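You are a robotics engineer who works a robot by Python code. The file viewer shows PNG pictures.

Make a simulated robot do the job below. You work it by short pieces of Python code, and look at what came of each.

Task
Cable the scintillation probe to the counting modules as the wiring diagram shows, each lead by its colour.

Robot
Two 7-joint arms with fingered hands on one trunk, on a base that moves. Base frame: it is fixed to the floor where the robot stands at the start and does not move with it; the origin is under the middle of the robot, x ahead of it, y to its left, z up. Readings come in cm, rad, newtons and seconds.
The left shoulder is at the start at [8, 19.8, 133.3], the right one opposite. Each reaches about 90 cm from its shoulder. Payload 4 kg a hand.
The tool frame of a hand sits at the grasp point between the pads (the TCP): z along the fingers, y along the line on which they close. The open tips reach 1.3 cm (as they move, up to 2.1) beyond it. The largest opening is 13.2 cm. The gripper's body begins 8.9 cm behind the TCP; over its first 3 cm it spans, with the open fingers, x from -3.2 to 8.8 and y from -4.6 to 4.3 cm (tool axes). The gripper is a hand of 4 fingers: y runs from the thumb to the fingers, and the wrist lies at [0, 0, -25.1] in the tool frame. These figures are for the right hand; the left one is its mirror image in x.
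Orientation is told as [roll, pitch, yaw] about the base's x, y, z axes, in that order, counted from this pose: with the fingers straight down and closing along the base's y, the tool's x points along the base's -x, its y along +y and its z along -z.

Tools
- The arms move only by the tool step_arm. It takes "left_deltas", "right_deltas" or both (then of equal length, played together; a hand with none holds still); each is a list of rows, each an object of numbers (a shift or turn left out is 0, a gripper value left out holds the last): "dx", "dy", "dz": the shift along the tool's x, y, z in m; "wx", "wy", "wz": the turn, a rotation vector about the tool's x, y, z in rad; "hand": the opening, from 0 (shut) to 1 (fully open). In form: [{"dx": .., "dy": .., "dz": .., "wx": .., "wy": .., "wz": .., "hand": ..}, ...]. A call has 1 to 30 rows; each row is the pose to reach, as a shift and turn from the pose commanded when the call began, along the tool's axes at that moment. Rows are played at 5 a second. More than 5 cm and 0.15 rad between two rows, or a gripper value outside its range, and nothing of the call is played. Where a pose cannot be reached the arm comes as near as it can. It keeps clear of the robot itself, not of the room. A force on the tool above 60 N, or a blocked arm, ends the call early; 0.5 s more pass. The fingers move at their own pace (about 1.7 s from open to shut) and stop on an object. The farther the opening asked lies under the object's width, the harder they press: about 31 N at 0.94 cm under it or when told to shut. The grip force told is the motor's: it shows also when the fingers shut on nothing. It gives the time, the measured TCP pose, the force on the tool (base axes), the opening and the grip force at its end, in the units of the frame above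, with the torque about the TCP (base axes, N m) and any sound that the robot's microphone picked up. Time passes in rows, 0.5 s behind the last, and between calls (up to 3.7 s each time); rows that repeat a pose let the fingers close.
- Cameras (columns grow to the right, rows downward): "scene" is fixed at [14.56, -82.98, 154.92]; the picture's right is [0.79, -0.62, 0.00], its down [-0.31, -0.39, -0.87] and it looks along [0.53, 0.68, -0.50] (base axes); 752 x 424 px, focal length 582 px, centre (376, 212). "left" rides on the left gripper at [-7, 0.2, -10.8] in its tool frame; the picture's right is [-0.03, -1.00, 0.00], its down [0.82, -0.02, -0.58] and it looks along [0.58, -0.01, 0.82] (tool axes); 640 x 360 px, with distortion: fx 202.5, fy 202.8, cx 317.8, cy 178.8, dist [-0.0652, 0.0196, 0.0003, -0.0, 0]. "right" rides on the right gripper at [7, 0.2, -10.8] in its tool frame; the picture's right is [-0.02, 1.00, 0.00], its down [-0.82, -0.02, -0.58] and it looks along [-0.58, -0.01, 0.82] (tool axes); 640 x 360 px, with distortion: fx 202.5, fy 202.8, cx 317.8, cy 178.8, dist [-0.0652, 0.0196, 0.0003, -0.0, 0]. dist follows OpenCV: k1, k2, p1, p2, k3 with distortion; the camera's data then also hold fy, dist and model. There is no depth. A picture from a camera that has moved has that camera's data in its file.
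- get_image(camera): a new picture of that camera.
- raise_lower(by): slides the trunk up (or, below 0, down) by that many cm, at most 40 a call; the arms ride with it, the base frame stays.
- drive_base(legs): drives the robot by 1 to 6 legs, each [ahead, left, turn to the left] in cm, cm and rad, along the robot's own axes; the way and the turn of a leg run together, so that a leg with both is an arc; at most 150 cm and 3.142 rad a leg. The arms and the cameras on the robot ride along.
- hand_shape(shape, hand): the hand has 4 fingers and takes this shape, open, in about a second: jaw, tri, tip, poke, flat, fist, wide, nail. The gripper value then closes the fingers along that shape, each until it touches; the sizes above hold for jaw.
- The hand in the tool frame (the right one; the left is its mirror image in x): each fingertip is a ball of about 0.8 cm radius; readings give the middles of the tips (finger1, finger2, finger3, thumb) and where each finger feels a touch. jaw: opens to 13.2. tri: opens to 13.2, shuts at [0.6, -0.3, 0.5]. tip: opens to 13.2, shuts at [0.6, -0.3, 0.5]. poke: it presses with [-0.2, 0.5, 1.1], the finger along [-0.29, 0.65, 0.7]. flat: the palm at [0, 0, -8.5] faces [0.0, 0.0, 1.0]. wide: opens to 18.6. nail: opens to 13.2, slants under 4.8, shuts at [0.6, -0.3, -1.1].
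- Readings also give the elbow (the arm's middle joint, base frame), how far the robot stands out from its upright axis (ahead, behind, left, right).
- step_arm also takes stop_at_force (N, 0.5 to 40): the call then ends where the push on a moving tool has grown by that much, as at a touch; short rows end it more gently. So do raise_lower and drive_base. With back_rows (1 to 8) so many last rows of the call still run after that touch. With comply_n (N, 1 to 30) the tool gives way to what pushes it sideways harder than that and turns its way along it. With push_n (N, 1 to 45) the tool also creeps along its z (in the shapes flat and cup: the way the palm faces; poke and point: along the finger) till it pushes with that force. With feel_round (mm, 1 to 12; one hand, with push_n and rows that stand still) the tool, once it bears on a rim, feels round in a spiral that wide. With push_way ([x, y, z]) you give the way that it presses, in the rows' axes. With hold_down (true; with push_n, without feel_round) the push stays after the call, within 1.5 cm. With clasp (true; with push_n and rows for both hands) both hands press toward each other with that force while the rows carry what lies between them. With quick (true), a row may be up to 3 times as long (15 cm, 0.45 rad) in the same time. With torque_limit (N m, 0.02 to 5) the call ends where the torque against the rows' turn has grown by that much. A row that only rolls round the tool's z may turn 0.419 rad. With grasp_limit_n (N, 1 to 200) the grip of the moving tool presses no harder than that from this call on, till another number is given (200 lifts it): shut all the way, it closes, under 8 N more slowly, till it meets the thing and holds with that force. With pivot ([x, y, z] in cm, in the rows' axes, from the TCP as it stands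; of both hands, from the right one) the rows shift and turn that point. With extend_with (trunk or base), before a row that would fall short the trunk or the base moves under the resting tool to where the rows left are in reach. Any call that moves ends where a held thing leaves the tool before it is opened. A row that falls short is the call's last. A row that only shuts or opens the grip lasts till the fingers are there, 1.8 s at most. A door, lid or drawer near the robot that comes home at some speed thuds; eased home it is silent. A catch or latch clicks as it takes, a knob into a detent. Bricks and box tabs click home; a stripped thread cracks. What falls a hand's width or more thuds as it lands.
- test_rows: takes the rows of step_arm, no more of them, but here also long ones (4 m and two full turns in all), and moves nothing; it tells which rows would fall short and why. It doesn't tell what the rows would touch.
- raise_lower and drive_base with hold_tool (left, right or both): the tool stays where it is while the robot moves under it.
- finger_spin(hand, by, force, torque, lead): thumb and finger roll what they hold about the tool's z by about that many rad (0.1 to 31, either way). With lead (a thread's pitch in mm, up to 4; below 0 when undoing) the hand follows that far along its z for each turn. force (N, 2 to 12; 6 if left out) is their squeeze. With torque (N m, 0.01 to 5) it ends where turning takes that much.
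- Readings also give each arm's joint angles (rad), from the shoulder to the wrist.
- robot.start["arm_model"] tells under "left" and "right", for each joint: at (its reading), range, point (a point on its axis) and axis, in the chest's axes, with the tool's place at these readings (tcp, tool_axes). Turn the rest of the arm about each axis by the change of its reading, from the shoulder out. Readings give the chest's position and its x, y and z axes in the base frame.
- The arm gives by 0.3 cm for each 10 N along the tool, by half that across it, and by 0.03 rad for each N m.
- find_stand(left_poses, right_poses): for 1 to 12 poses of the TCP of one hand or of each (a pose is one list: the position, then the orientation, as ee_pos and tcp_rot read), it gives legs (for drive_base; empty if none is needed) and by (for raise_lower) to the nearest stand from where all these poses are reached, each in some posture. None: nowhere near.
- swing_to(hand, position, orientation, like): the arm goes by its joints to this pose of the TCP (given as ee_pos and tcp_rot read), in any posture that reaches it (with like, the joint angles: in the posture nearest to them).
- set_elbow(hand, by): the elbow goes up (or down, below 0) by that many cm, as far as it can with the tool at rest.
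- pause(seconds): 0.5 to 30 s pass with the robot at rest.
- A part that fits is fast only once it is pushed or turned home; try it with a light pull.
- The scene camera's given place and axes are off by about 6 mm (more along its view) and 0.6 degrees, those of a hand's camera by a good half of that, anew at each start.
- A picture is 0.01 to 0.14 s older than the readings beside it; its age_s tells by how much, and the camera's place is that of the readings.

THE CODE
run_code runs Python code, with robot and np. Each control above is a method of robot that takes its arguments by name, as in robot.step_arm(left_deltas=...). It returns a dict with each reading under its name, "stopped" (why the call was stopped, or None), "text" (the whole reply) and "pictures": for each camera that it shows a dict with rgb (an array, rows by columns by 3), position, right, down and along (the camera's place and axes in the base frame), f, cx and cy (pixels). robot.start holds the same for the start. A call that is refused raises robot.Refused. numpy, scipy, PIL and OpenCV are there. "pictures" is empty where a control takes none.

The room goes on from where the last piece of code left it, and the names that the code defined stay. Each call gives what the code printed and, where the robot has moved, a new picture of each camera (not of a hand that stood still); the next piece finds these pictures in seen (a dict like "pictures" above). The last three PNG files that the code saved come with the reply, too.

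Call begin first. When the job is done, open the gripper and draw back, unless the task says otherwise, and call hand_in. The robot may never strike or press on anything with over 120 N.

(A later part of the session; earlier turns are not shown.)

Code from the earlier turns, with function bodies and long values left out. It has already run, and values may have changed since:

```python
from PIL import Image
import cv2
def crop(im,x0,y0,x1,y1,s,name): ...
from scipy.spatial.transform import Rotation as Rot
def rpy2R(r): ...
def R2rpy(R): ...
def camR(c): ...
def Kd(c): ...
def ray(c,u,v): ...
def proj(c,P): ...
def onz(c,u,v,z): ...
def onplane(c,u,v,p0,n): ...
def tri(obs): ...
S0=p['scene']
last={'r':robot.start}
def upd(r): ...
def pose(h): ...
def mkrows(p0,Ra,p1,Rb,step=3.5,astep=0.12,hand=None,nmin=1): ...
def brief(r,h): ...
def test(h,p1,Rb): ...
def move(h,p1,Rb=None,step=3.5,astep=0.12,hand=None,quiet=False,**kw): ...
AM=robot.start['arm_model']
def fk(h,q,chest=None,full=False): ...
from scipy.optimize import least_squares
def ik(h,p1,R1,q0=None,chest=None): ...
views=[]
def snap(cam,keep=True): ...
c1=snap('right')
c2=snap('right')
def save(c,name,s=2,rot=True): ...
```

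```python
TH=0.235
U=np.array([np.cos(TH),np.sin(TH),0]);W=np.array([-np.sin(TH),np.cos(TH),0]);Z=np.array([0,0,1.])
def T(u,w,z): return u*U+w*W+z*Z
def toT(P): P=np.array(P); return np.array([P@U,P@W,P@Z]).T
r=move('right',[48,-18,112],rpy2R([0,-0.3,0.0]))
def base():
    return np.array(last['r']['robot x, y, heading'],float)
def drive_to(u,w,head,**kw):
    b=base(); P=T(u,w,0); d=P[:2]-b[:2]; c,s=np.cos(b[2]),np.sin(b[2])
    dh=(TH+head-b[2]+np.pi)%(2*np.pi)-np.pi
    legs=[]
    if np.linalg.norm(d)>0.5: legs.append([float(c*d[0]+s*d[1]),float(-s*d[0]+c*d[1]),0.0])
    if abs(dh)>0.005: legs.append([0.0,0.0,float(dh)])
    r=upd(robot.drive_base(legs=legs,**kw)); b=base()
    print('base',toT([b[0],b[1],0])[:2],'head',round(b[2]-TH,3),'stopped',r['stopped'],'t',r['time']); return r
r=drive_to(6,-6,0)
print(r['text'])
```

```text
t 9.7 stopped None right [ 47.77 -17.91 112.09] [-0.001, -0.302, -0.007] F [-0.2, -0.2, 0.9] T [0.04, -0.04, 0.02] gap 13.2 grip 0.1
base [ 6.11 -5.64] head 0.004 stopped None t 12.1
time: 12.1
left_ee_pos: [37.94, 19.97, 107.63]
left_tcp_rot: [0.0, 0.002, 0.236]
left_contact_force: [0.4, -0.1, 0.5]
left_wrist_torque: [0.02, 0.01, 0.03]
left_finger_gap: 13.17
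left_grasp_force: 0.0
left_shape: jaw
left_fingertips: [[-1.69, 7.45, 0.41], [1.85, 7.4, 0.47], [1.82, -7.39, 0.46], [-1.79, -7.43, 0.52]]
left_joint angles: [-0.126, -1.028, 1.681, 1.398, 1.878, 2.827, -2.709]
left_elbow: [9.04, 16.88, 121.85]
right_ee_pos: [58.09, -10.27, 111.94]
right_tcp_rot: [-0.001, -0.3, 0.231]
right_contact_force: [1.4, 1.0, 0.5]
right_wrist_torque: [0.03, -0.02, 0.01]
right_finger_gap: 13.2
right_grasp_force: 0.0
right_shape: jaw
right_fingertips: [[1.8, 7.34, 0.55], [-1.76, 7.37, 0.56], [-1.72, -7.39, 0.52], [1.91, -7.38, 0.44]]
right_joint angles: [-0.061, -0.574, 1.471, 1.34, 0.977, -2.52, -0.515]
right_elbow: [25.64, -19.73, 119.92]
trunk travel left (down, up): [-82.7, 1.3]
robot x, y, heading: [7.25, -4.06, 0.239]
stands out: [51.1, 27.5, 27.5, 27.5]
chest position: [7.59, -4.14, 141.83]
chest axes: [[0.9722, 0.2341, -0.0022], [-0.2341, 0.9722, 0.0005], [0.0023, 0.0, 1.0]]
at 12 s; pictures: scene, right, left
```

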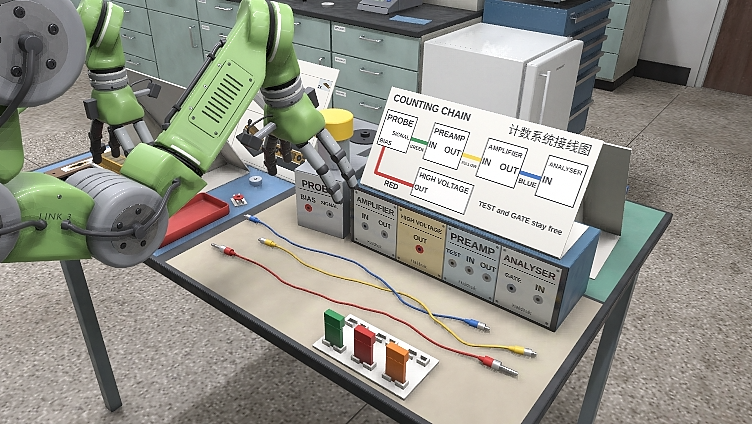

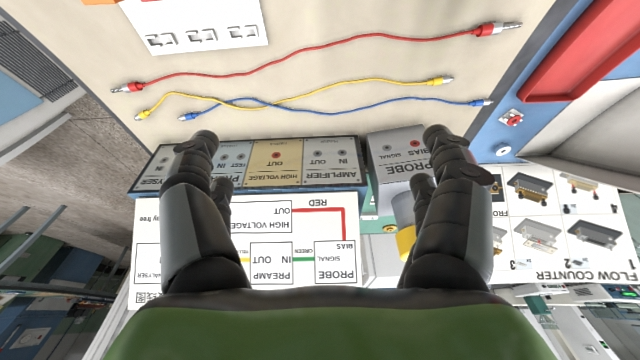

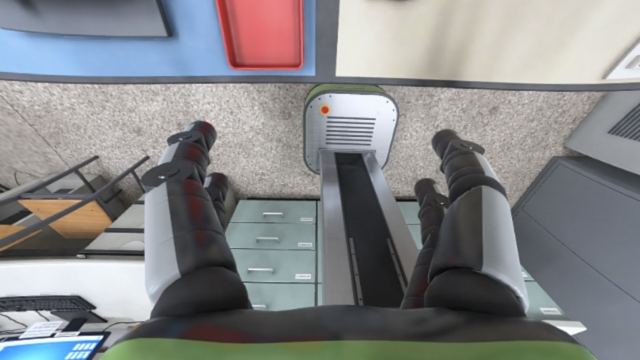

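```python
def RT(yaw=0,tilt=0,roll=0): return rpy2R([roll,-tilt,TH+yaw])
def shot(h='right',cam=None):
    cam=cam or h
    r=robot.get_image(camera=cam); c=dict(r['pictures'][cam]); 
    if h+'_ee_pos' in r: upd(r)
    c['tcp'],c['Rt']=pose(h); c['hand']=h
    return c
cal=[]
P=[((66,-8,99),0,0.45),((68,-22,98),0,0.4),((68,-36,99),0,0.4),((68,-50,99),0,0.4),((66,-44,101),0.45,0.35),((66,-20,101),-0.45,0.35)]
for (uwz,yaw,tilt) in P:
    t=test('right',T(*uwz),RT(yaw,tilt)).split('\n')[0]
    if 'every row' not in t: print(uwz,t); continue
    r=move('right',T(*uwz),RT(yaw,tilt)); cal.append(shot())
print(len(cal),r.keys())
def mosaic(cs,name,s=1,cols=2,rot=True):
    ims=[cv2.resize(c['rgb'],None,fx=s,fy=s,interpolation=cv2.INTER_CUBIC) for c in cs]
    if rot: ims=[a[::-1,::-1] for a in ims]
    while len(ims)%cols: ims.append(np.zeros_like(ims[0]))
    Image.fromarray(np.vstack([np.hstack(ims[i:i+cols]) for i in range(0,len(ims),cols)])).save(name)
mosaic(cal,'a.png')
```

```text
t 14.5 stopped None right [66.03  7.58 99.16] [0.002, -0.446, 0.237] F [0.3, 0.5, 0.2] T [-0.01, 0.0, -0.01] gap 13.2 grip 0.1
t 16.5 stopped None right [71.14 -5.82 98.06] [0.001, -0.405, 0.233] F [0.8, -0.2, 0.1] T [-0.01, -0.01, 0.0] gap 13.2 grip 0.1
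t 17.8 stopped None right [ 74.6  -18.96  98.92] [-0.003, -0.4, 0.236] F [0.3, -0.1, 1.2] T [0.03, -0.02, -0.03] gap 13.2 grip 0.1
t 19.9 stopped None right [ 77.82 -32.75  98.84] [-0.003, -0.4, 0.236] F [0.1, 0.2, 1.2] T [-0.02, -0.05, 0.01] gap 13.2 grip 0.1
t 21.1 stopped None right [ 74.39 -27.54 101.19] [0.002, -0.348, 0.684] F [-1.2, 0.4, -0.7] T [0.01, -0.02, 0.0] gap 13.2 grip 0.1
t 23.9 stopped None right [ 68.68  -3.86 100.98] [0.0, -0.351, -0.214] F [0.1, 0.5, 0.7] T [0.03, 0.01, -0.01] gap 13.2 grip 0.1
6 dict_keys(['stopped', 'text', 'time', 'left_ee_pos', 'left_tcp_rot', 'left_contact_force', 'left_wrist_torque', 'left_finger_gap', 'left_grasp_force', 'left_shape', 'left_fingertips', 'left_joint angles', 'left_elbow', 'right_ee_pos', 'right_tcp_rot', 'right_contact_force', 'right_wrist_torque', 'right_finger_gap', 'right_grasp_force', 'right_shape', 'right_fingertips', 'right_joint angles', 'right_elbow', "right joints allow a turn about the tool's z of", 'trunk travel left (down, up)', 'robot x, y, heading', 'stands out', 'chest position', 'chest axes', 'pictures'])
at 24 s; pictures: scene, right, a.png
```

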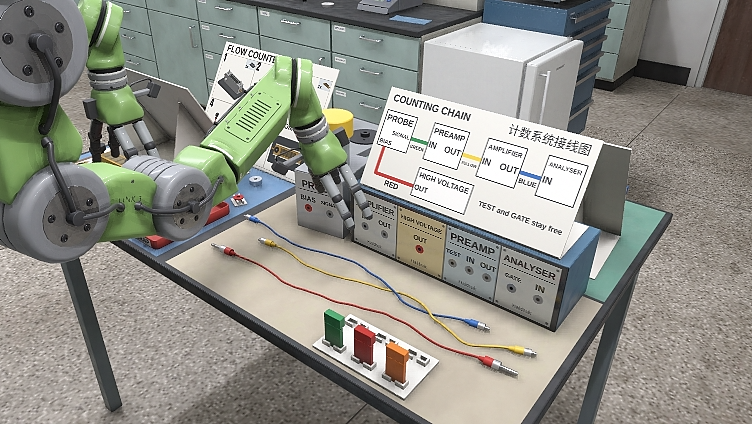

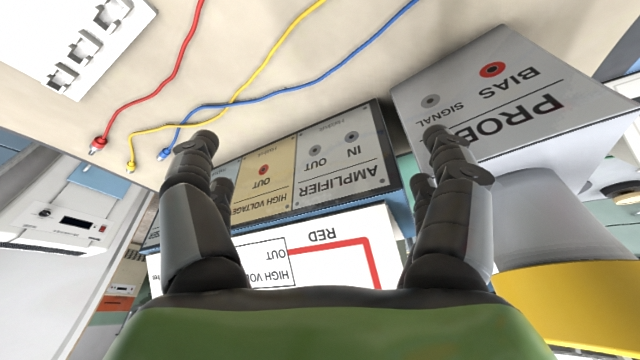

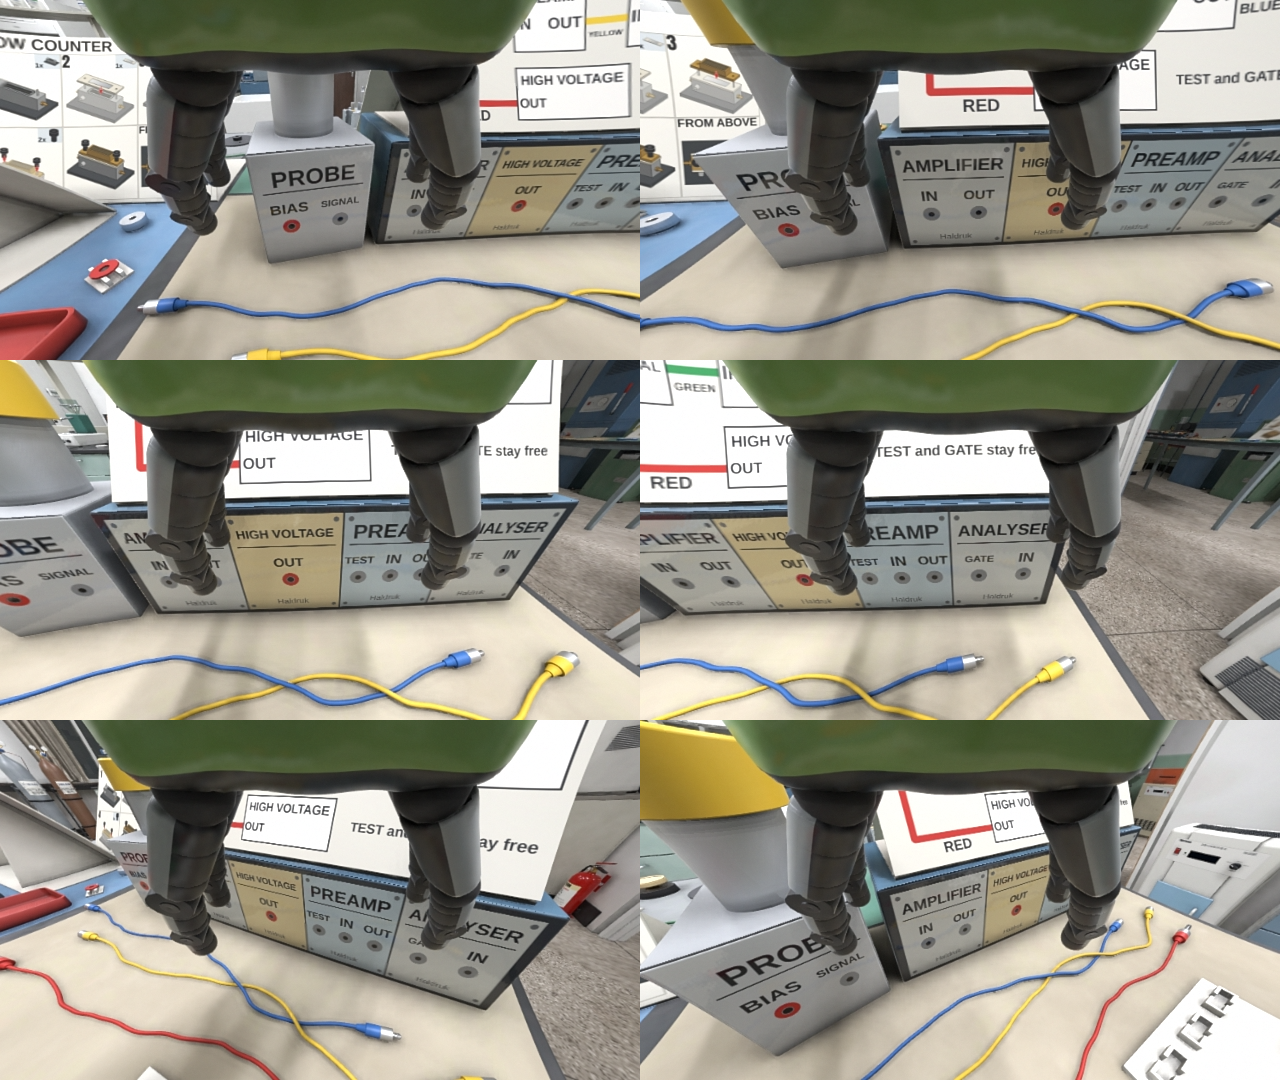

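```python
obs0={0:{'bias':(291,226),'sig':(340,218),'ampin':(413,211),'hv':(519,205),'test':(576,203),'prein':(611,202)},
1:{'bias':(788,230),'ampin':(931,214),'ampout':(978,212),'test':(1119,206),'prein':(1149,204),'preout':(1178,203),'gate':(1217,202),'anin':(1263,200)},
2:{'bias':(13,599),'sig':(83,590),'hv':(290,579),'test':(358,576),'prein':(390,575),'anin':(501,570)},
3:{'ampin':(682,583),'ampout':(728,581),'test':(870,578),'prein':(901,577),'preout':(934,577),'gate':(979,575),'anin':(1023,574)},
4:{'hv':(271,916),'test':(318,930),'prein':(345,937),'preout':(373,946),'gate':(417,958),'anin':(467,972)},
5:{'bias':(787,1010),'sig':(850,979),'ampin':(928,943),'ampout':(964,930),'hv':(1016,910)}}
def refine(c,u,v,rad=3.5):
    g=c['rgb'].astype(float).max(axis=2); g=cv2.GaussianBlur(g,(0,0),0.7)
    yy,xx=np.mgrid[0:g.shape[0],0:g.shape[1]]
    for it in range(6):
        m=(xx-u)**2+(yy-v)**2<=rad**2
        lo=g[m].min(); hi=np.percentile(g[m],80)
        w=np.clip((lo+0.7*(hi-lo))-g,0,None)*m
        u,v=(w*xx).sum()/w.sum(),(w*yy).sum()/w.sum()
    return u,v
OB=[];tiles=[]
for i,d in obs0.items():
    for k,(x,y) in d.items():
        u,v=639-(x-640*(i%2)),359-(y-360*(i//2))
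        u,v=refine(cal[i],u,v,4.5 if k in('bias','sig') else 3.5); OB.append((i,k,u,v))
        M=np.array([[6,0,72-6*u],[0,6,72-6*v]]); t=cv2.warpAffine(cal[i]['rgb'],M,(144,144),flags=cv2.INTER_CUBIC); cv2.drawMarker(t,(72,72),(0,255,0),0,8,1); tiles.append(t[::-1,::-1])
while len(tiles)%8: tiles.append(tiles[0]*0)
Image.fromarray(np.vstack([np.hstack(tiles[i:i+8]) for i in range(0,len(tiles),8)])).save('a.png')
names=['bias','sig','ampin','ampout','hv','test','prein','preout','gate','anin']
SK={}
for k in names:
    P,e=tri([(cal[i],u,v) for i,kk,u,v in OB if kk==k]); SK[k]=P; print(k,toT(P),e)
for c in cal: print(c['Rt'].T@(c['position']-c['tcp']), Rot.from_matrix(c['Rt'].T@camR(c)).as_rotvec().round(4).tolist())
```

```text
bias [71.74 -4.85 91.05] [0.01, 0.1, 0.05, 0.06]
sig [ 72.76 -10.2   91.07] [0.03, 0.01, 0.04]
ampin [ 73.8  -19.04  91.12] [0.01, 0.12, 0.05, 0.09]
ampout [ 73.86 -24.02  91.16] [0.1, 0.04, 0.09]
hv [ 73.92 -32.53  91.22] [0.05, 0.04, 0.05, 0.06]
test [ 74.1  -39.87  91.19] [0.04, 0.04, 0.03, 0.03, 0.05]
prein [ 74.16 -43.45  91.19] [0.03, 0.03, 0.03, 0.03, 0.05]
preout [ 74.22 -47.03  91.18] [0.02, 0.03, 0.05]
gate [ 74.28 -51.91  91.2 ] [0.01, 0.02, 0.03]
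anin [ 74.34 -56.86  91.28] [0.02, 0.06, 0.0, 0.05]
[  6.91   0.12 -10.72] [-0.4788, -0.4905, 1.5396]
[  6.8    0.35 -10.76] [-0.4787, -0.4906, 1.5397]
[  6.85   0.19 -10.89] [-0.4767, -0.4882, 1.5398]
[  6.82   0.26 -11.  ] [-0.4747, -0.4889, 1.5415]
[  6.73   0.21 -10.88] [-0.4775, -0.4899, 1.5417]
[  6.85   0.26 -11.01] [-0.4783, -0.4903, 1.5398]
at 24 s; pictures: a.png
```

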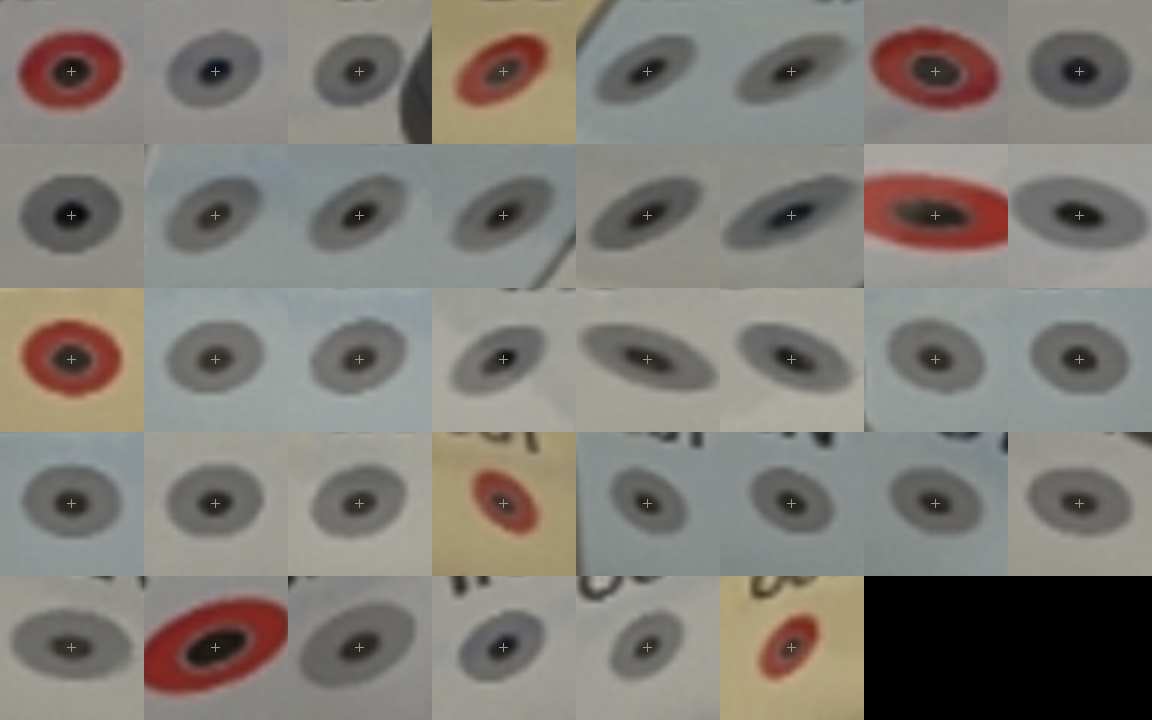

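```python
pl=[]
P=[((60,-30,104),0,0.2),((62,-50,102),0,0.0),((64,-56,96),0,0.0),((64,-56,97),-0.7,0.1),((64,-60,97),-1.3,0.2)]
for (uwz,yaw,tilt) in P:
    t=test('right',T(*uwz),RT(yaw,tilt)).split('\n')[0]
    if 'every row' not in t: print(uwz,t); continue
    r=move('right',T(*uwz),RT(yaw,tilt)); pl.append(shot())
mosaic(pl[1:],'a.png')
print(r['right_joint angles'],r["right joints allow a turn about the tool's z of"] if "right joints allow a turn about the tool's z of" in r else '')
```

```text
t 25.3 stopped None right [ 65.41 -15.52 104.03] [0.003, -0.201, 0.232] F [0.5, -0.3, -0.3] T [0.0, 0.02, -0.02] gap 13.2 grip 0.1
t 27.7 stopped None right [ 72.12 -34.07 102.03] [-0.001, -0.003, 0.239] F [-0.7, -0.7, 0.4] T [0.01, 0.01, 0.03] gap 13.2 grip 0.1
t 28.9 stopped None right [ 75.23 -39.58  95.98] [0.0, 0.003, 0.231] F [-0.1, 0.7, 0.4] T [0.05, -0.01, 0.01] gap 13.2 grip 0.1
t 30.5 stopped None right [ 75.2  -39.44  97.  ] [0.003, -0.099, -0.463] F [0.8, 0.9, -0.3] T [-0.04, -0.03, 0.01] gap 13.2 grip 0.0
t 32.7 stopped None right [ 76.09 -43.56  96.96] [0.001, -0.199, -1.064] F [-1.3, -0.4, -0.1] T [0.01, 0.01, 0.03] gap 13.2 grip 0.1
[0.553, 0.588, 0.517, 0.539, 0.429, -1.806, -0.257] [3.316, -2.793]
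at 33 s; pictures: scene, right, a.png
```

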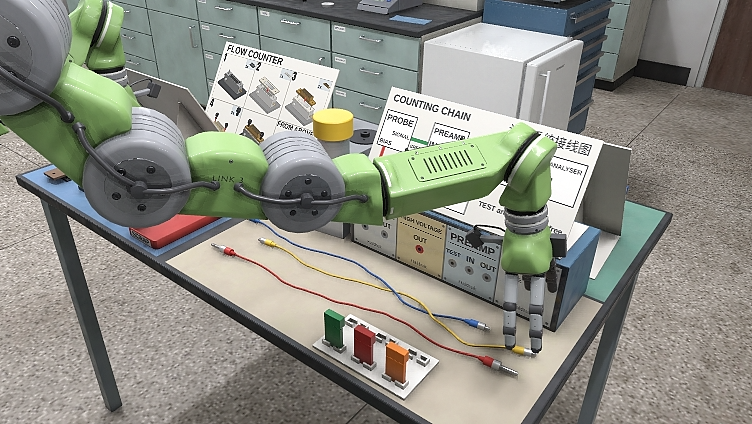

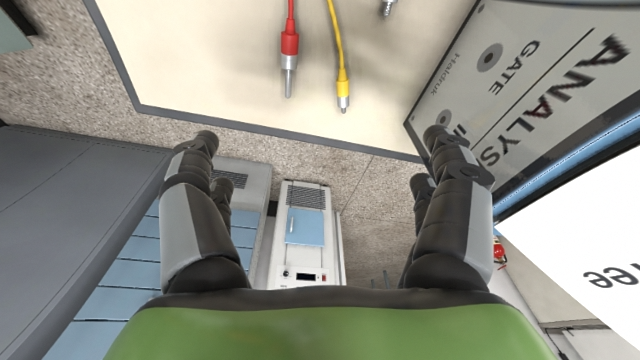

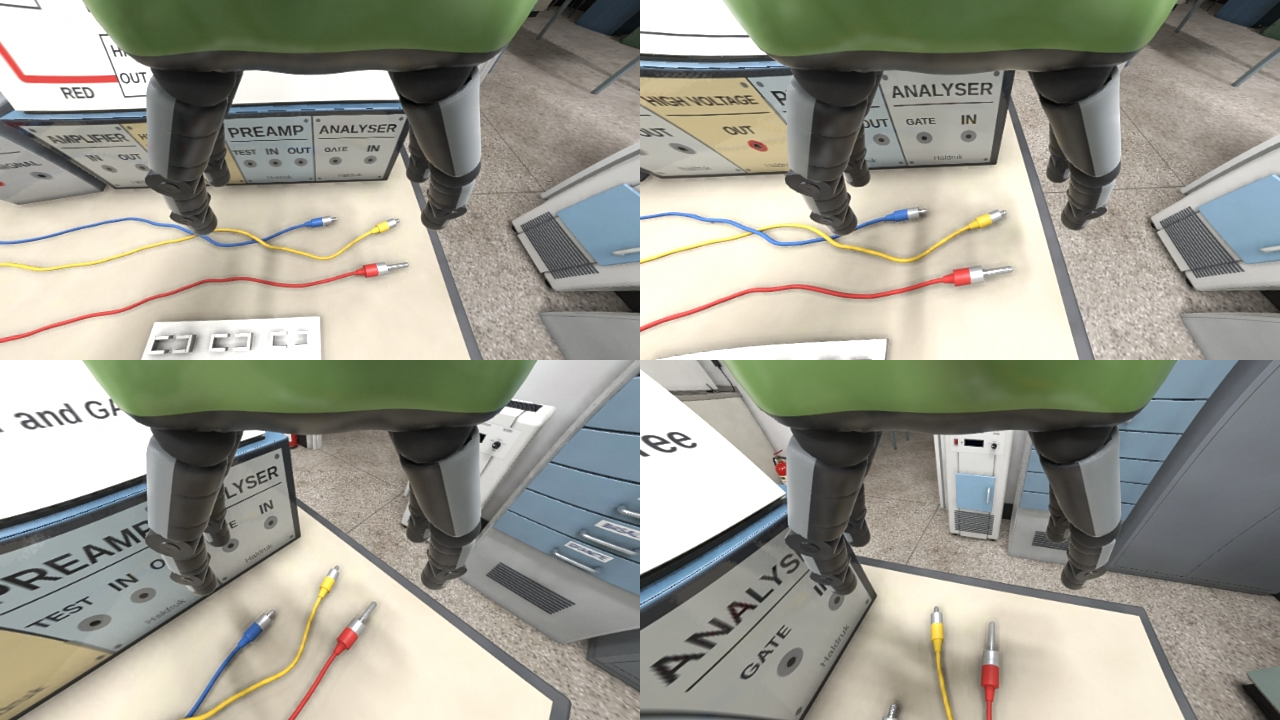

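```python
def ortho(c,u0,u1,w0,w1,z,ppc=30,grid=1):
    # picture: up = +u, right = -w
    H=int((u1-u0)*ppc);Wd=int((w1-w0)*ppc)
    uu=u1-(np.arange(H)+.5)/ppc; ww=w1-(np.arange(Wd)+.5)/ppc
    G=uu[:,None,None]*U+ww[None,:,None]*W+z*Z
    px=proj(c,G.reshape(-1,3)).reshape(H,Wd,2).astype(np.float32)
    o=cv2.remap(c['rgb'],px[...,0],px[...,1],cv2.INTER_CUBIC)
    if grid: 
        for u in np.arange(np.ceil(u0),u1,grid):
            y=int((u1-u)*ppc); cv2.putText(o,'%g'%u,(0,y+4),0,0.35,(0,0,0),1)
            for w in np.arange(np.ceil(w0),w1,grid): cv2.circle(o,(int((w1-w)*ppc),y),1,(0,0,0),-1)
        for w in np.arange(np.ceil(w0),w1,grid): cv2.putText(o,'%g'%w,(int((w1-w)*ppc)-12,10),0,0.35,(0,0,0),1)
    return o
ims=[ortho(c,56,71,-63,-43,86.0,35) for c in pl[1:]]
Image.fromarray(np.vstack([np.hstack(ims[:2]),np.hstack(ims[2:])])).save('a.png')
```

```text
at 33 s; pictures: a.png
```

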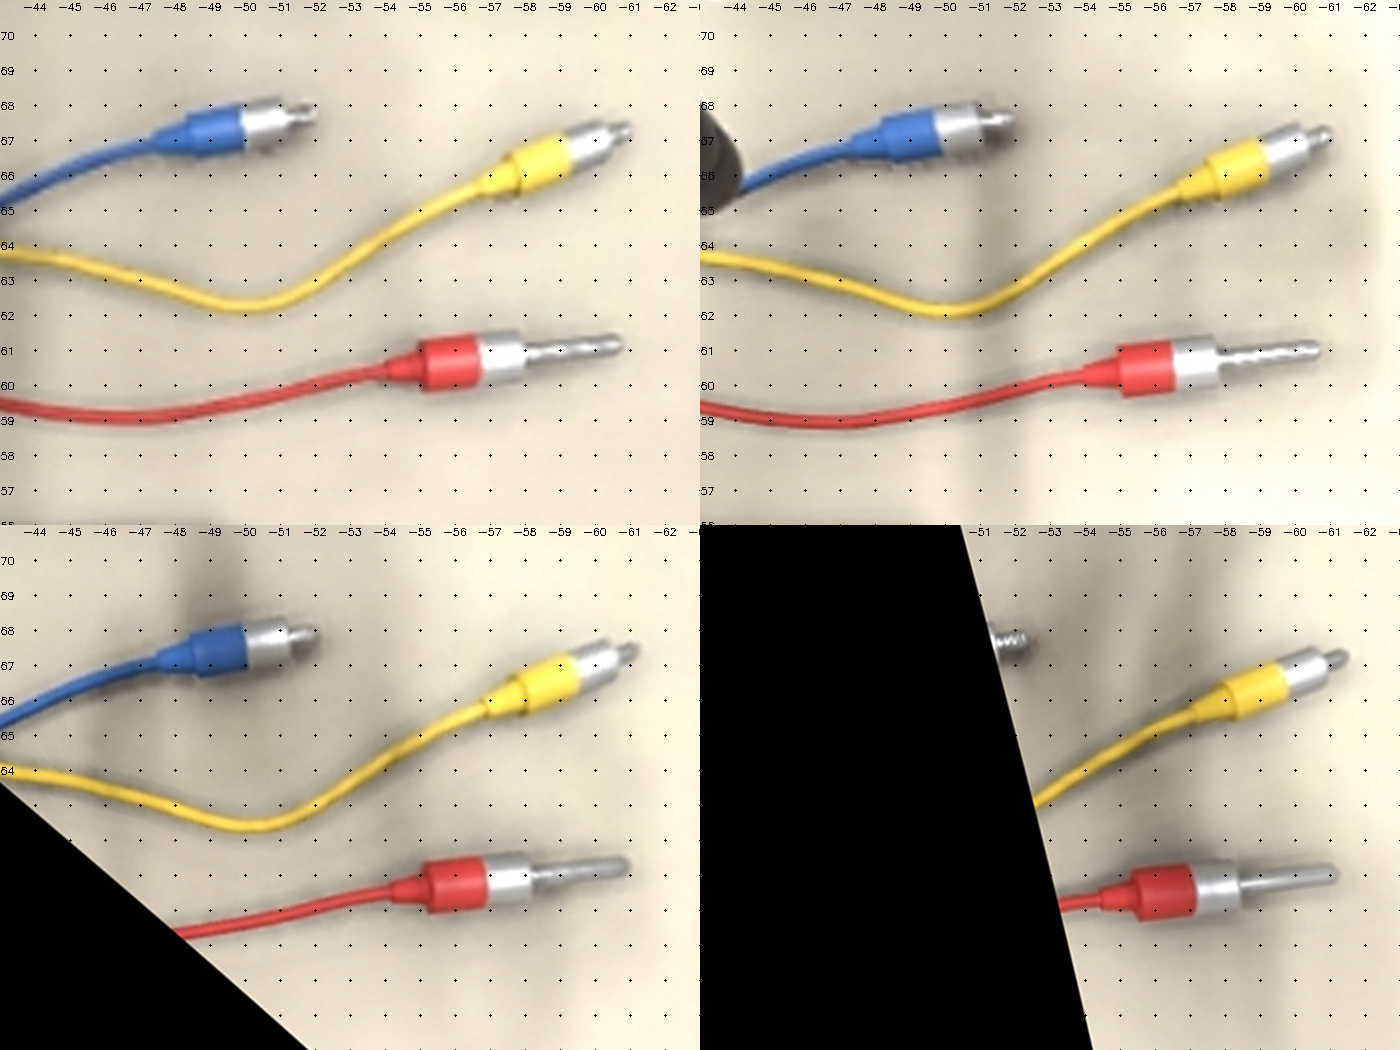

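```python
allv=cal+pl
mask=np.zeros((360,640),np.uint8); mask[:280]=255
cv2.fillPoly(mask,[np.array([[190,120],[228,120],[245,180],[255,290],[150,290],[155,170]])],0)
cv2.fillPoly(mask,[np.array([[415,115],[450,115],[500,165],[500,290],[395,290],[400,175]])],0)
sift=cv2.SIFT_create(contrastThreshold=0.02)
def feats(c):
    g=cv2.cvtColor(c['rgb'],cv2.COLOR_RGB2GRAY); g=cv2.resize(g,None,fx=2,fy=2,interpolation=cv2.INTER_CUBIC)
    k,d=sift.detectAndCompute(g,cv2.resize(mask,None,fx=2,fy=2))
    px=(np.array([a.pt for a in k])-0.25+0.5)/2-0.5
    K,dd=Kd(c); n=cv2.undistortPointsIter(px.reshape(-1,1,2),K,dd,None,None,(3,50,1e-9)).reshape(-1,2)
    n=np.c_[n,np.ones(len(n))]; return n/np.linalg.norm(n,axis=1)[:,None],d
def camcorr(c,x):
    R=camR(c); return np.array(c['position'])+R@x[:3], R@Rot.from_rotvec(x[3:6]).as_matrix()
def epi(ci,cj,a,b,x):
    o1,R1=camcorr(ci,x);o2,R2=camcorr(cj,x); a=a@R1.T;b=b@R2.T; t=o2-o1; t/=np.linalg.norm(t)
    n1=np.cross(t,a);n2=np.cross(t,b)
    return 202*(n1*b).sum(1)/np.sqrt((n1**2).sum(1)+(n2**2).sum(1))
def matchall(vs):
    F=[feats(c) for c in vs]; bf=cv2.BFMatcher(); M=[]
    for i in range(len(vs)):
        for j in range(i+1,len(vs)):
            if np.linalg.norm(vs[i]['position']-vs[j]['position'])<2: continue
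            m=[a for a,b in bf.knnMatch(F[i][1],F[j][1],k=2) if a.distance<0.7*b.distance]
            if len(m)<5: continue
            a=F[i][0][[k.queryIdx for k in m]];b=F[j][0][[k.trainIdx for k in m]]
            ok=np.abs(epi(vs[i],vs[j],a,b,np.zeros(6)))<4
            if ok.sum()>=8: M.append((i,j,a[ok],b[ok]))
    return M
M=matchall(allv); print([(i,j,len(a)) for i,j,a,b in M])
def res(x): return np.concatenate([epi(allv[i],allv[j],a,b,x) for i,j,a,b in M]+[x[:3]/0.3*0.5,x[3:]/0.006*0.5])
s=least_squares(res,np.zeros(6),loss='soft_l1',f_scale=0.3,x_scale=[1,1,1,.02,.02,.02])
print(np.median(np.abs(res(np.zeros(6)))),np.median(np.abs(res(s.x))),s.x.round(4).tolist())
print(np.sqrt(np.diag(np.linalg.inv(s.jac.T@s.jac))).round(4).tolist())
print(np.mean([c['Rt'].T@(c['position']-c['tcp']) for c in allv],0),np.std([c['Rt'].T@(c['position']-c['tcp']) for c in allv],0))
print([(i,j,round(float(np.median(epi(allv[i],allv[j],a,b,s.x))),2)) for i,j,a,b in M])
```

```text
[(0, 1, 115), (0, 2, 41), (0, 3, 32), (0, 4, 25), (0, 5, 69), (0, 6, 61), (1, 2, 73), (1, 3, 72), (1, 4, 10), (1, 5, 95), (1, 6, 118), (2, 3, 211), (2, 4, 33), (2, 5, 13), (2, 6, 130), (2, 7, 18), (2, 8, 51), (2, 9, 12), (3, 4, 120), (3, 5, 31), (3, 6, 189), (3, 7, 246), (3, 8, 232), (3, 10, 53), (4, 5, 70), (4, 6, 68), (4, 7, 98), (4, 8, 35), (4, 9, 38), (4, 10, 12), (5, 6, 66), (5, 7, 25), (5, 9, 21), (5, 10, 10), (6, 7, 78), (6, 8, 75), (6, 9, 10), (7, 8, 1146), (7, 9, 91), (7, 10, 64), (8, 9, 99), (8, 10, 80), (9, 10, 178)]
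0.36320209538501325 0.3097478322776531 [-0.3456, 0.2255, -0.4928, -0.0015, 0.0047, 0.001]
[0.0311, 0.0712, 0.0402, 0.0013, 0.001, 0.0006]
[  6.86   0.28 -10.88] [0.08 0.08 0.1 ]
[(0, 1, 0.01), (0, 2, -0.95), (0, 3, 0.11), (0, 4, 0.14), (0, 5, -0.05), (0, 6, -0.23), (1, 2, -2.34), (1, 3, -0.28), (1, 4, -0.13), (1, 5, -0.18), (1, 6, -0.37), (2, 3, -0.08), (2, 4, 0.02), (2, 5, 0.49), (2, 6, -0.18), (2, 7, 0.36), (2, 8, -0.63), (2, 9, -1.27), (3, 4, -0.41), (3, 5, 0.09), (3, 6, 0.09), (3, 7, 0.18), (3, 8, -0.16), (3, 10, -0.33), (4, 5, 0.3), (4, 6, 0.33), (4, 7, 0.39), (4, 8, -0.47), (4, 9, -0.08), (4, 10, -0.37), (5, 6, -0.39), (5, 7, -0.0), (5, 9, 0.36), (5, 10, -0.38), (6, 7, 0.27), (6, 8, -0.01), (6, 9, 0.41), (7, 8, -0.28), (7, 9, 0.22), (7, 10, 0.14), (8, 9, -0.34), (8, 10, 0.07), (9, 10, -0.01)]
at 33 s; pictures: none, as the robot has not moved
```

```python
def bearing(c,u,v):
    o,r=ray(c,u,v); return r@camR(c)
def ba(vs,M,OB=[],x0=None):
    n=len(vs); keys=sorted({k for _,k,_,_ in OB})
    P0=[tri([(vs[i],u,v) for i,kk,u,v in OB if kk==k])[0] for k in keys]
    B=[(i,keys.index(k),bearing(vs[i],u,v)) for i,k,u,v in OB]
    Ms=[(i,j,a[::max(1,len(a)//80)],b[::max(1,len(a)//80)]) for i,j,a,b in M]
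    Rs=[camR(c) for c in vs]
    def f(x):
        cs=[]
        for i in range(n):
            d=x[:6]+x[6+6*i:12+6*i]; cs.append((vs[i]['position']+Rs[i]@d[:3],Rs[i]@Rot.from_rotvec(d[3:]).as_matrix()))
        out=[]
        for i,j,a,b in Ms:
            a=a@cs[i][1].T;b=b@cs[j][1].T;t=cs[j][0]-cs[i][0];t/=np.linalg.norm(t);n1=np.cross(t,a);n2=np.cross(t,b)
            e=202*(n1*b).sum(1)/np.sqrt((n1**2).sum(1)+(n2**2).sum(1))/0.3
            out.append(np.sign(e)*np.sqrt(np.log1p(e**2)))
        Pp=x[6+6*n:].reshape(-1,3)
        for i,k,b in B:
            d=(Pp[k]-cs[i][0])@cs[i][1]; out.append(202*(d/np.linalg.norm(d)-b)/0.15)
        out.append(x[:6]/np.r_[[0.35]*3,[0.006]*3]); out.append((x[6:6+6*n].reshape(-1,6)/np.r_[[0.06]*3,[0.002]*3]).ravel())
        return np.concatenate(out)
    x=np.r_[np.zeros(6+6*n),np.ravel(P0)]
    s=least_squares(f,x,x_scale='jac',max_nfev=30)
    sd=np.sqrt(np.diag(np.linalg.inv(s.jac.T@s.jac)))
    return s.x[:6],sd[:6],s.x[6:6+6*n].reshape(-1,6),dict(zip(keys,s.x[6+6*n:].reshape(-1,3)))
X,sd,dv,SK2=ba(allv,M,OB)
print(X.round(4).tolist(),sd.round(4).tolist()); print(dv*[1,1,1,100,100,100])
for k in names: print(k,toT(SK2[k]))
Rc_t=np.mean([c['Rt'].T@camR(c) for c in allv],0); print('offset in tool',Rc_t@X[:3])
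```

```text
[-0.2681, 0.0877, -0.3393, -0.0014, 0.0058, 0.0003] [0.0488, 0.1053, 0.0994, 0.0014, 0.0013, 0.0013]
[[ 0.01  0.09 -0.01  0.42 -0.1   0.02]
 [-0.04  0.08  0.    0.48 -0.08 -0.06]
 [ 0.03 -0.05 -0.06 -0.13 -0.11  0.07]
 [-0.03  0.04  0.    0.15  0.01 -0.22]
 [ 0.04  0.02 -0.04  0.12 -0.07 -0.02]
 [-0.   -0.13  0.04 -0.4   0.04  0.07]
 [-0.    0.02 -0.03 -0.15  0.16  0.06]
 [-0.03 -0.02  0.01 -0.1  -0.11  0.1 ]
 [ 0.02  0.03  0.03 -0.35  0.1   0.18]
 [-0.06 -0.03  0.05 -0.05  0.12 -0.04]
 [ 0.06 -0.07 -0.   -0.01  0.12 -0.16]]
bias [71.37 -5.   91.42]
sig [ 72.39 -10.3   91.44]
ampin [ 73.49 -19.13  91.42]
ampout [ 73.59 -24.11  91.43]
hv [ 73.77 -32.62  91.42]
test [ 73.93 -40.01  91.4 ]
prein [ 74.01 -43.61  91.39]
preout [ 74.08 -47.2   91.41]
gate [ 74.18 -52.1   91.41]
anin [ 74.24 -57.07  91.46]
offset in tool [ 0.13 -0.26 -0.33]
at 33 s; pictures: none, as the robot has not moved
```

```python
XC={'right':X.copy(),'left':np.zeros(6)}
def corr(c,h='right'):
    c=dict(c)
    if c.get('corrected'): return c
    o,R=camcorr(c,XC[h]); c['position']=o;c['right'],c['down'],c['along']=R.T; c['corrected']=True; return c
def shot(h='right'):
    r=robot.get_image(camera=h); c=dict(r['pictures'][h])
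    if h+'_ee_pos' in r: upd(r)
    c['tcp'],c['Rt']=pose(h); c['hand']=h; c['tips']=np.array(last['r'][h+'_fingertips'])
    return corr(c,h)
def drawtips(c,s=2):
    a=cv2.resize(c['rgb'],None,fx=s,fy=s,interpolation=cv2.INTER_CUBIC)
    for t in c['tips']:
        P=c['tcp']+c['Rt']@t; d=P-c['position']; d/=np.linalg.norm(d); e1=np.cross(d,[.3,.5,.8]);e1/=np.linalg.norm(e1);e2=np.cross(d,e1)
        an=np.linspace(0,6.28,24); q=proj(c,P+0.8*(np.cos(an)[:,None]*e1+np.sin(an)[:,None]*e2))
        cv2.polylines(a,[((q+.5)*s-.5).round().astype(np.int32)],True,(0,255,0),1)
    return a[::-1,::-1]
r=move('right',T(60,-45,106),RT(-1.3,0.3))
out=[drawtips(shot())[200:620,240:1040]]
sc=[]
def grip(h,val,n=1,**kw):
    return upd(robot.step_arm(**{h+'_deltas':[{'hand':float(val)}]*n},**kw))
for sh in ['nail','tip','tri']:
    r=upd(robot.hand_shape(shape=sh,hand='right'))
    for g in [0.25,0.1]:
        r=grip('right',g,2); print(sh,g,r['right_finger_gap'],r['right_fingertips'])
    out.append(drawtips(shot())[200:620,240:1040]); sc.append(robot.get_image(camera='scene')['pictures']['scene'])
Image.fromarray(np.vstack([np.hstack(out[:2]),np.hstack(out[2:])])).save('a.png')
u,v=proj(S0,pose('right')[0])[0].astype(int)
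Image.fromarray(np.hstack([cv2.resize(c['rgb'][v-100:v+30,u-50:u+50],None,fx=5,fy=5,interpolation=cv2.INTER_CUBIC) for c in sc])).save('b.png')
```

```text
t 34.9 stopped None right [ 68.84 -29.57 106.16] [-0.004, -0.301, -1.069] F [-0.2, -0.1, 0.3] T [0.01, 0.02, 0.03] gap 13.2 grip 0.0
nail 0.25 3.19 [[1.82, 2.31, -1.13], [-1.72, 2.42, -1.1], [-1.88, -2.46, -1.08], [1.79, -2.38, -1.04]]
nail 0.1 1.11 [[1.85, 1.04, -1.16], [-1.75, 1.05, -1.36], [-1.82, -1.1, -1.19], [1.76, -1.37, -1.19]]
tip 0.25 3.32 [[1.78, 2.44, 0.53], [-1.78, 2.39, 0.52], [-1.83, -2.35, 0.53], [1.82, -2.41, 0.46]]
tip 0.1 1.3 [[1.78, 1.27, 0.51], [-1.82, 1.28, 0.43], [-1.83, -1.39, 0.49], [1.8, -1.42, 0.49]]
tri 0.25 3.2 [[1.73, 2.43, 0.48], [-1.8, 2.36, 0.58], [-1.79, -2.46, 0.48], [1.79, -2.42, 0.5]]
tri 0.1 1.3 [[1.83, 1.45, 0.58], [-1.8, 1.34, 0.53], [-1.81, -1.37, 0.54], [1.87, -1.51, 0.55]]
at 50 s; pictures: scene, right, a.png, b.png
```

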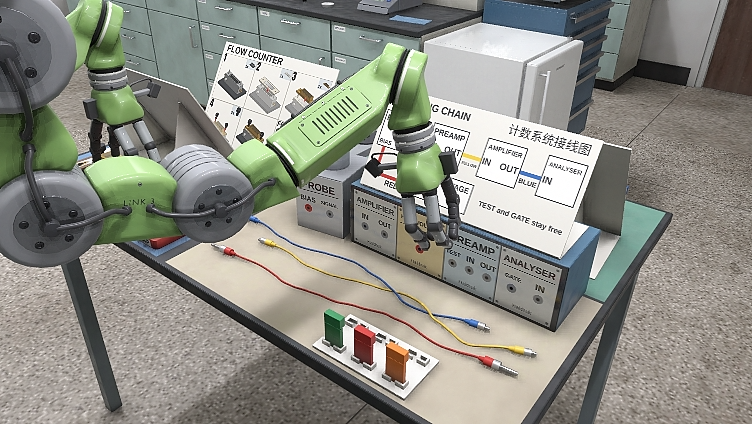

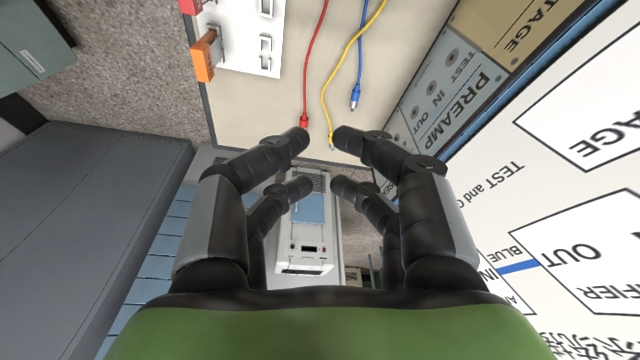

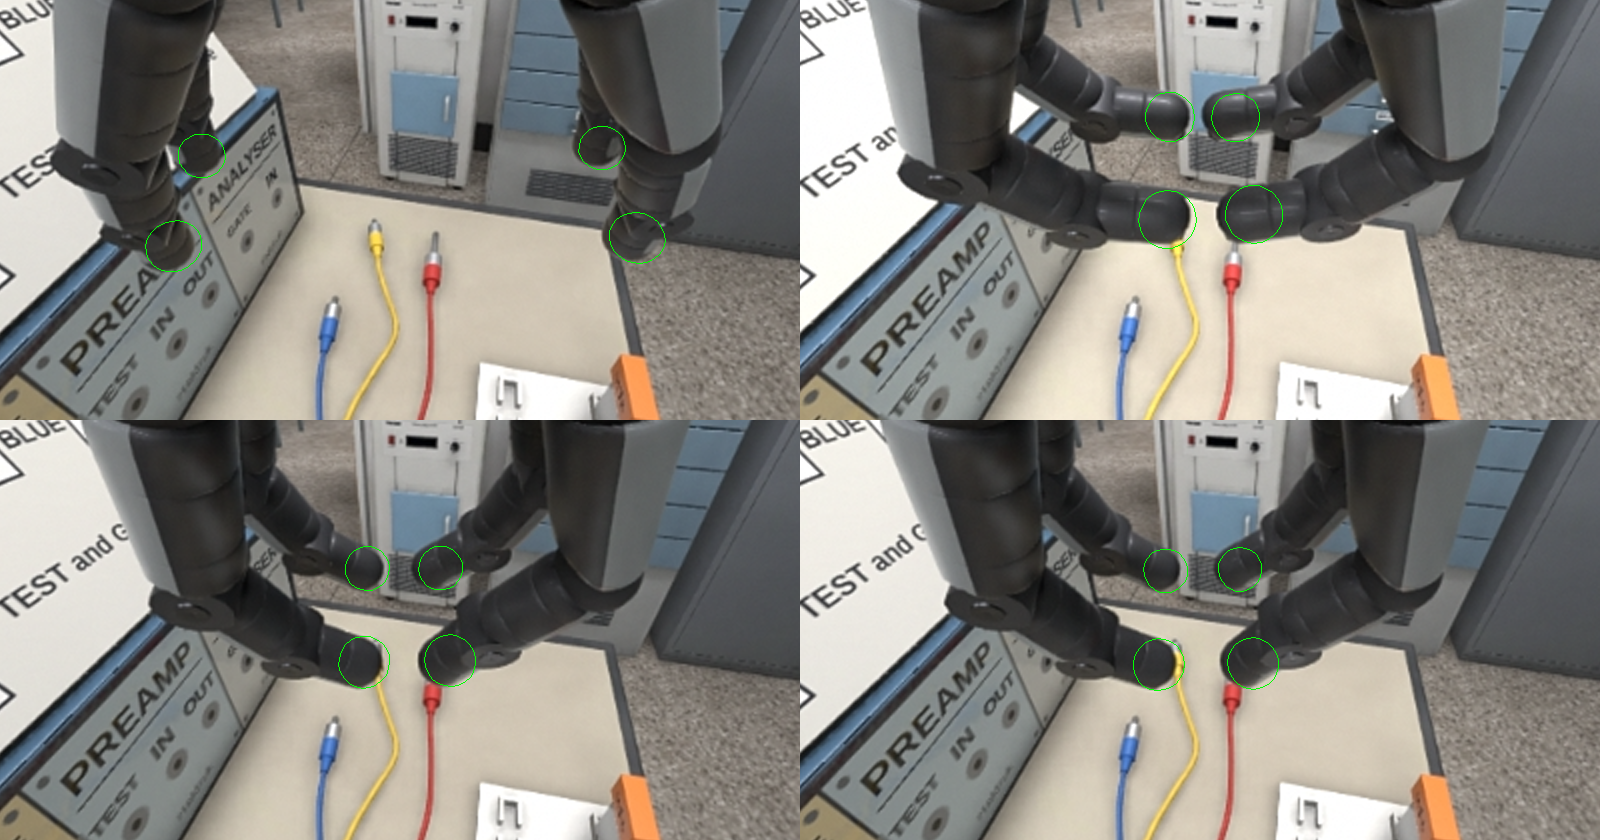

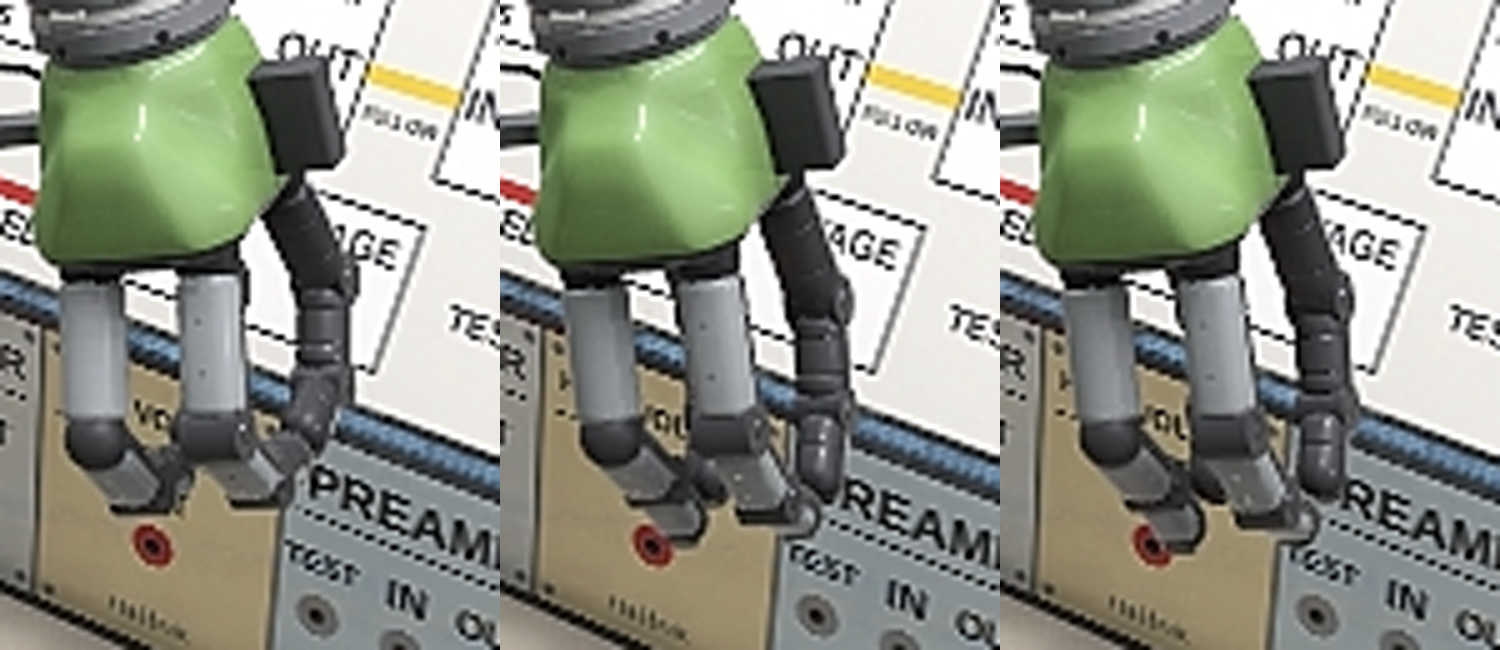

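```python
r=upd(robot.hand_shape(shape='jaw',hand='right'))
def toolview(c,x=1.8,ppc=40,y0=-9,y1=9,z0=-9,z1=3):
    yy=y0+(np.arange(int((y1-y0)*ppc))+.5)/ppc; zz=z0+(np.arange(int((z1-z0)*ppc))+.5)/ppc
    G=np.stack([np.full((len(zz),len(yy)),x),np.tile(yy,(len(zz),1)),np.tile(zz[:,None],(1,len(yy)))],-1)
    px=proj(c,G.reshape(-1,3)@c['Rt'].T+c['tcp']).reshape(len(zz),len(yy),2).astype(np.float32)
    o=cv2.remap(c['rgb'],px[...,0],px[...,1],cv2.INTER_CUBIC)
    for y in range(y0+1,y1):
        cv2.putText(o,str(y),(int((y-y0)*ppc)-6,10),0,0.4,(255,0,0),1)
        for z in range(z0+1,z1): cv2.circle(o,(int((y-y0)*ppc),int((z-z0)*ppc)),1,(255,255,0),-1)
    for z in range(z0+1,z1): cv2.putText(o,str(z),(0,int((z-z0)*ppc)+4),0,0.4,(255,0,0),1)
    return o
out=[]
for g in [0.22,0.095]:
    r=grip('right',g,3); print(g,r['right_finger_gap'],r['right_fingertips']); c=shot(); out+= [toolview(c,1.8),toolview(c,-1.8)]
Image.fromarray(np.vstack([np.hstack(out[:2]),np.hstack(out[2:])])).save('a.png')
cal=[corr(c) for c in cal]; pl=[corr(c) for c in pl]
SK={k:v.copy() for k,v in SK2.items()}
save(cal[0],'b.png',2); save(corr(c1),'c.png',2)
```

```text
0.22 3.01 [[1.85, 2.23, 0.53], [-1.77, 2.24, 0.53], [-1.79, -2.26, 0.5], [1.74, -2.31, 0.52]]
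0.095 1.3 [[1.7, 1.4, 0.5], [-1.8, 1.38, 0.52], [-1.77, -1.41, 0.52], [1.83, -1.39, 0.45]]
at 55 s; pictures: scene, a.png, b.png, c.png
```

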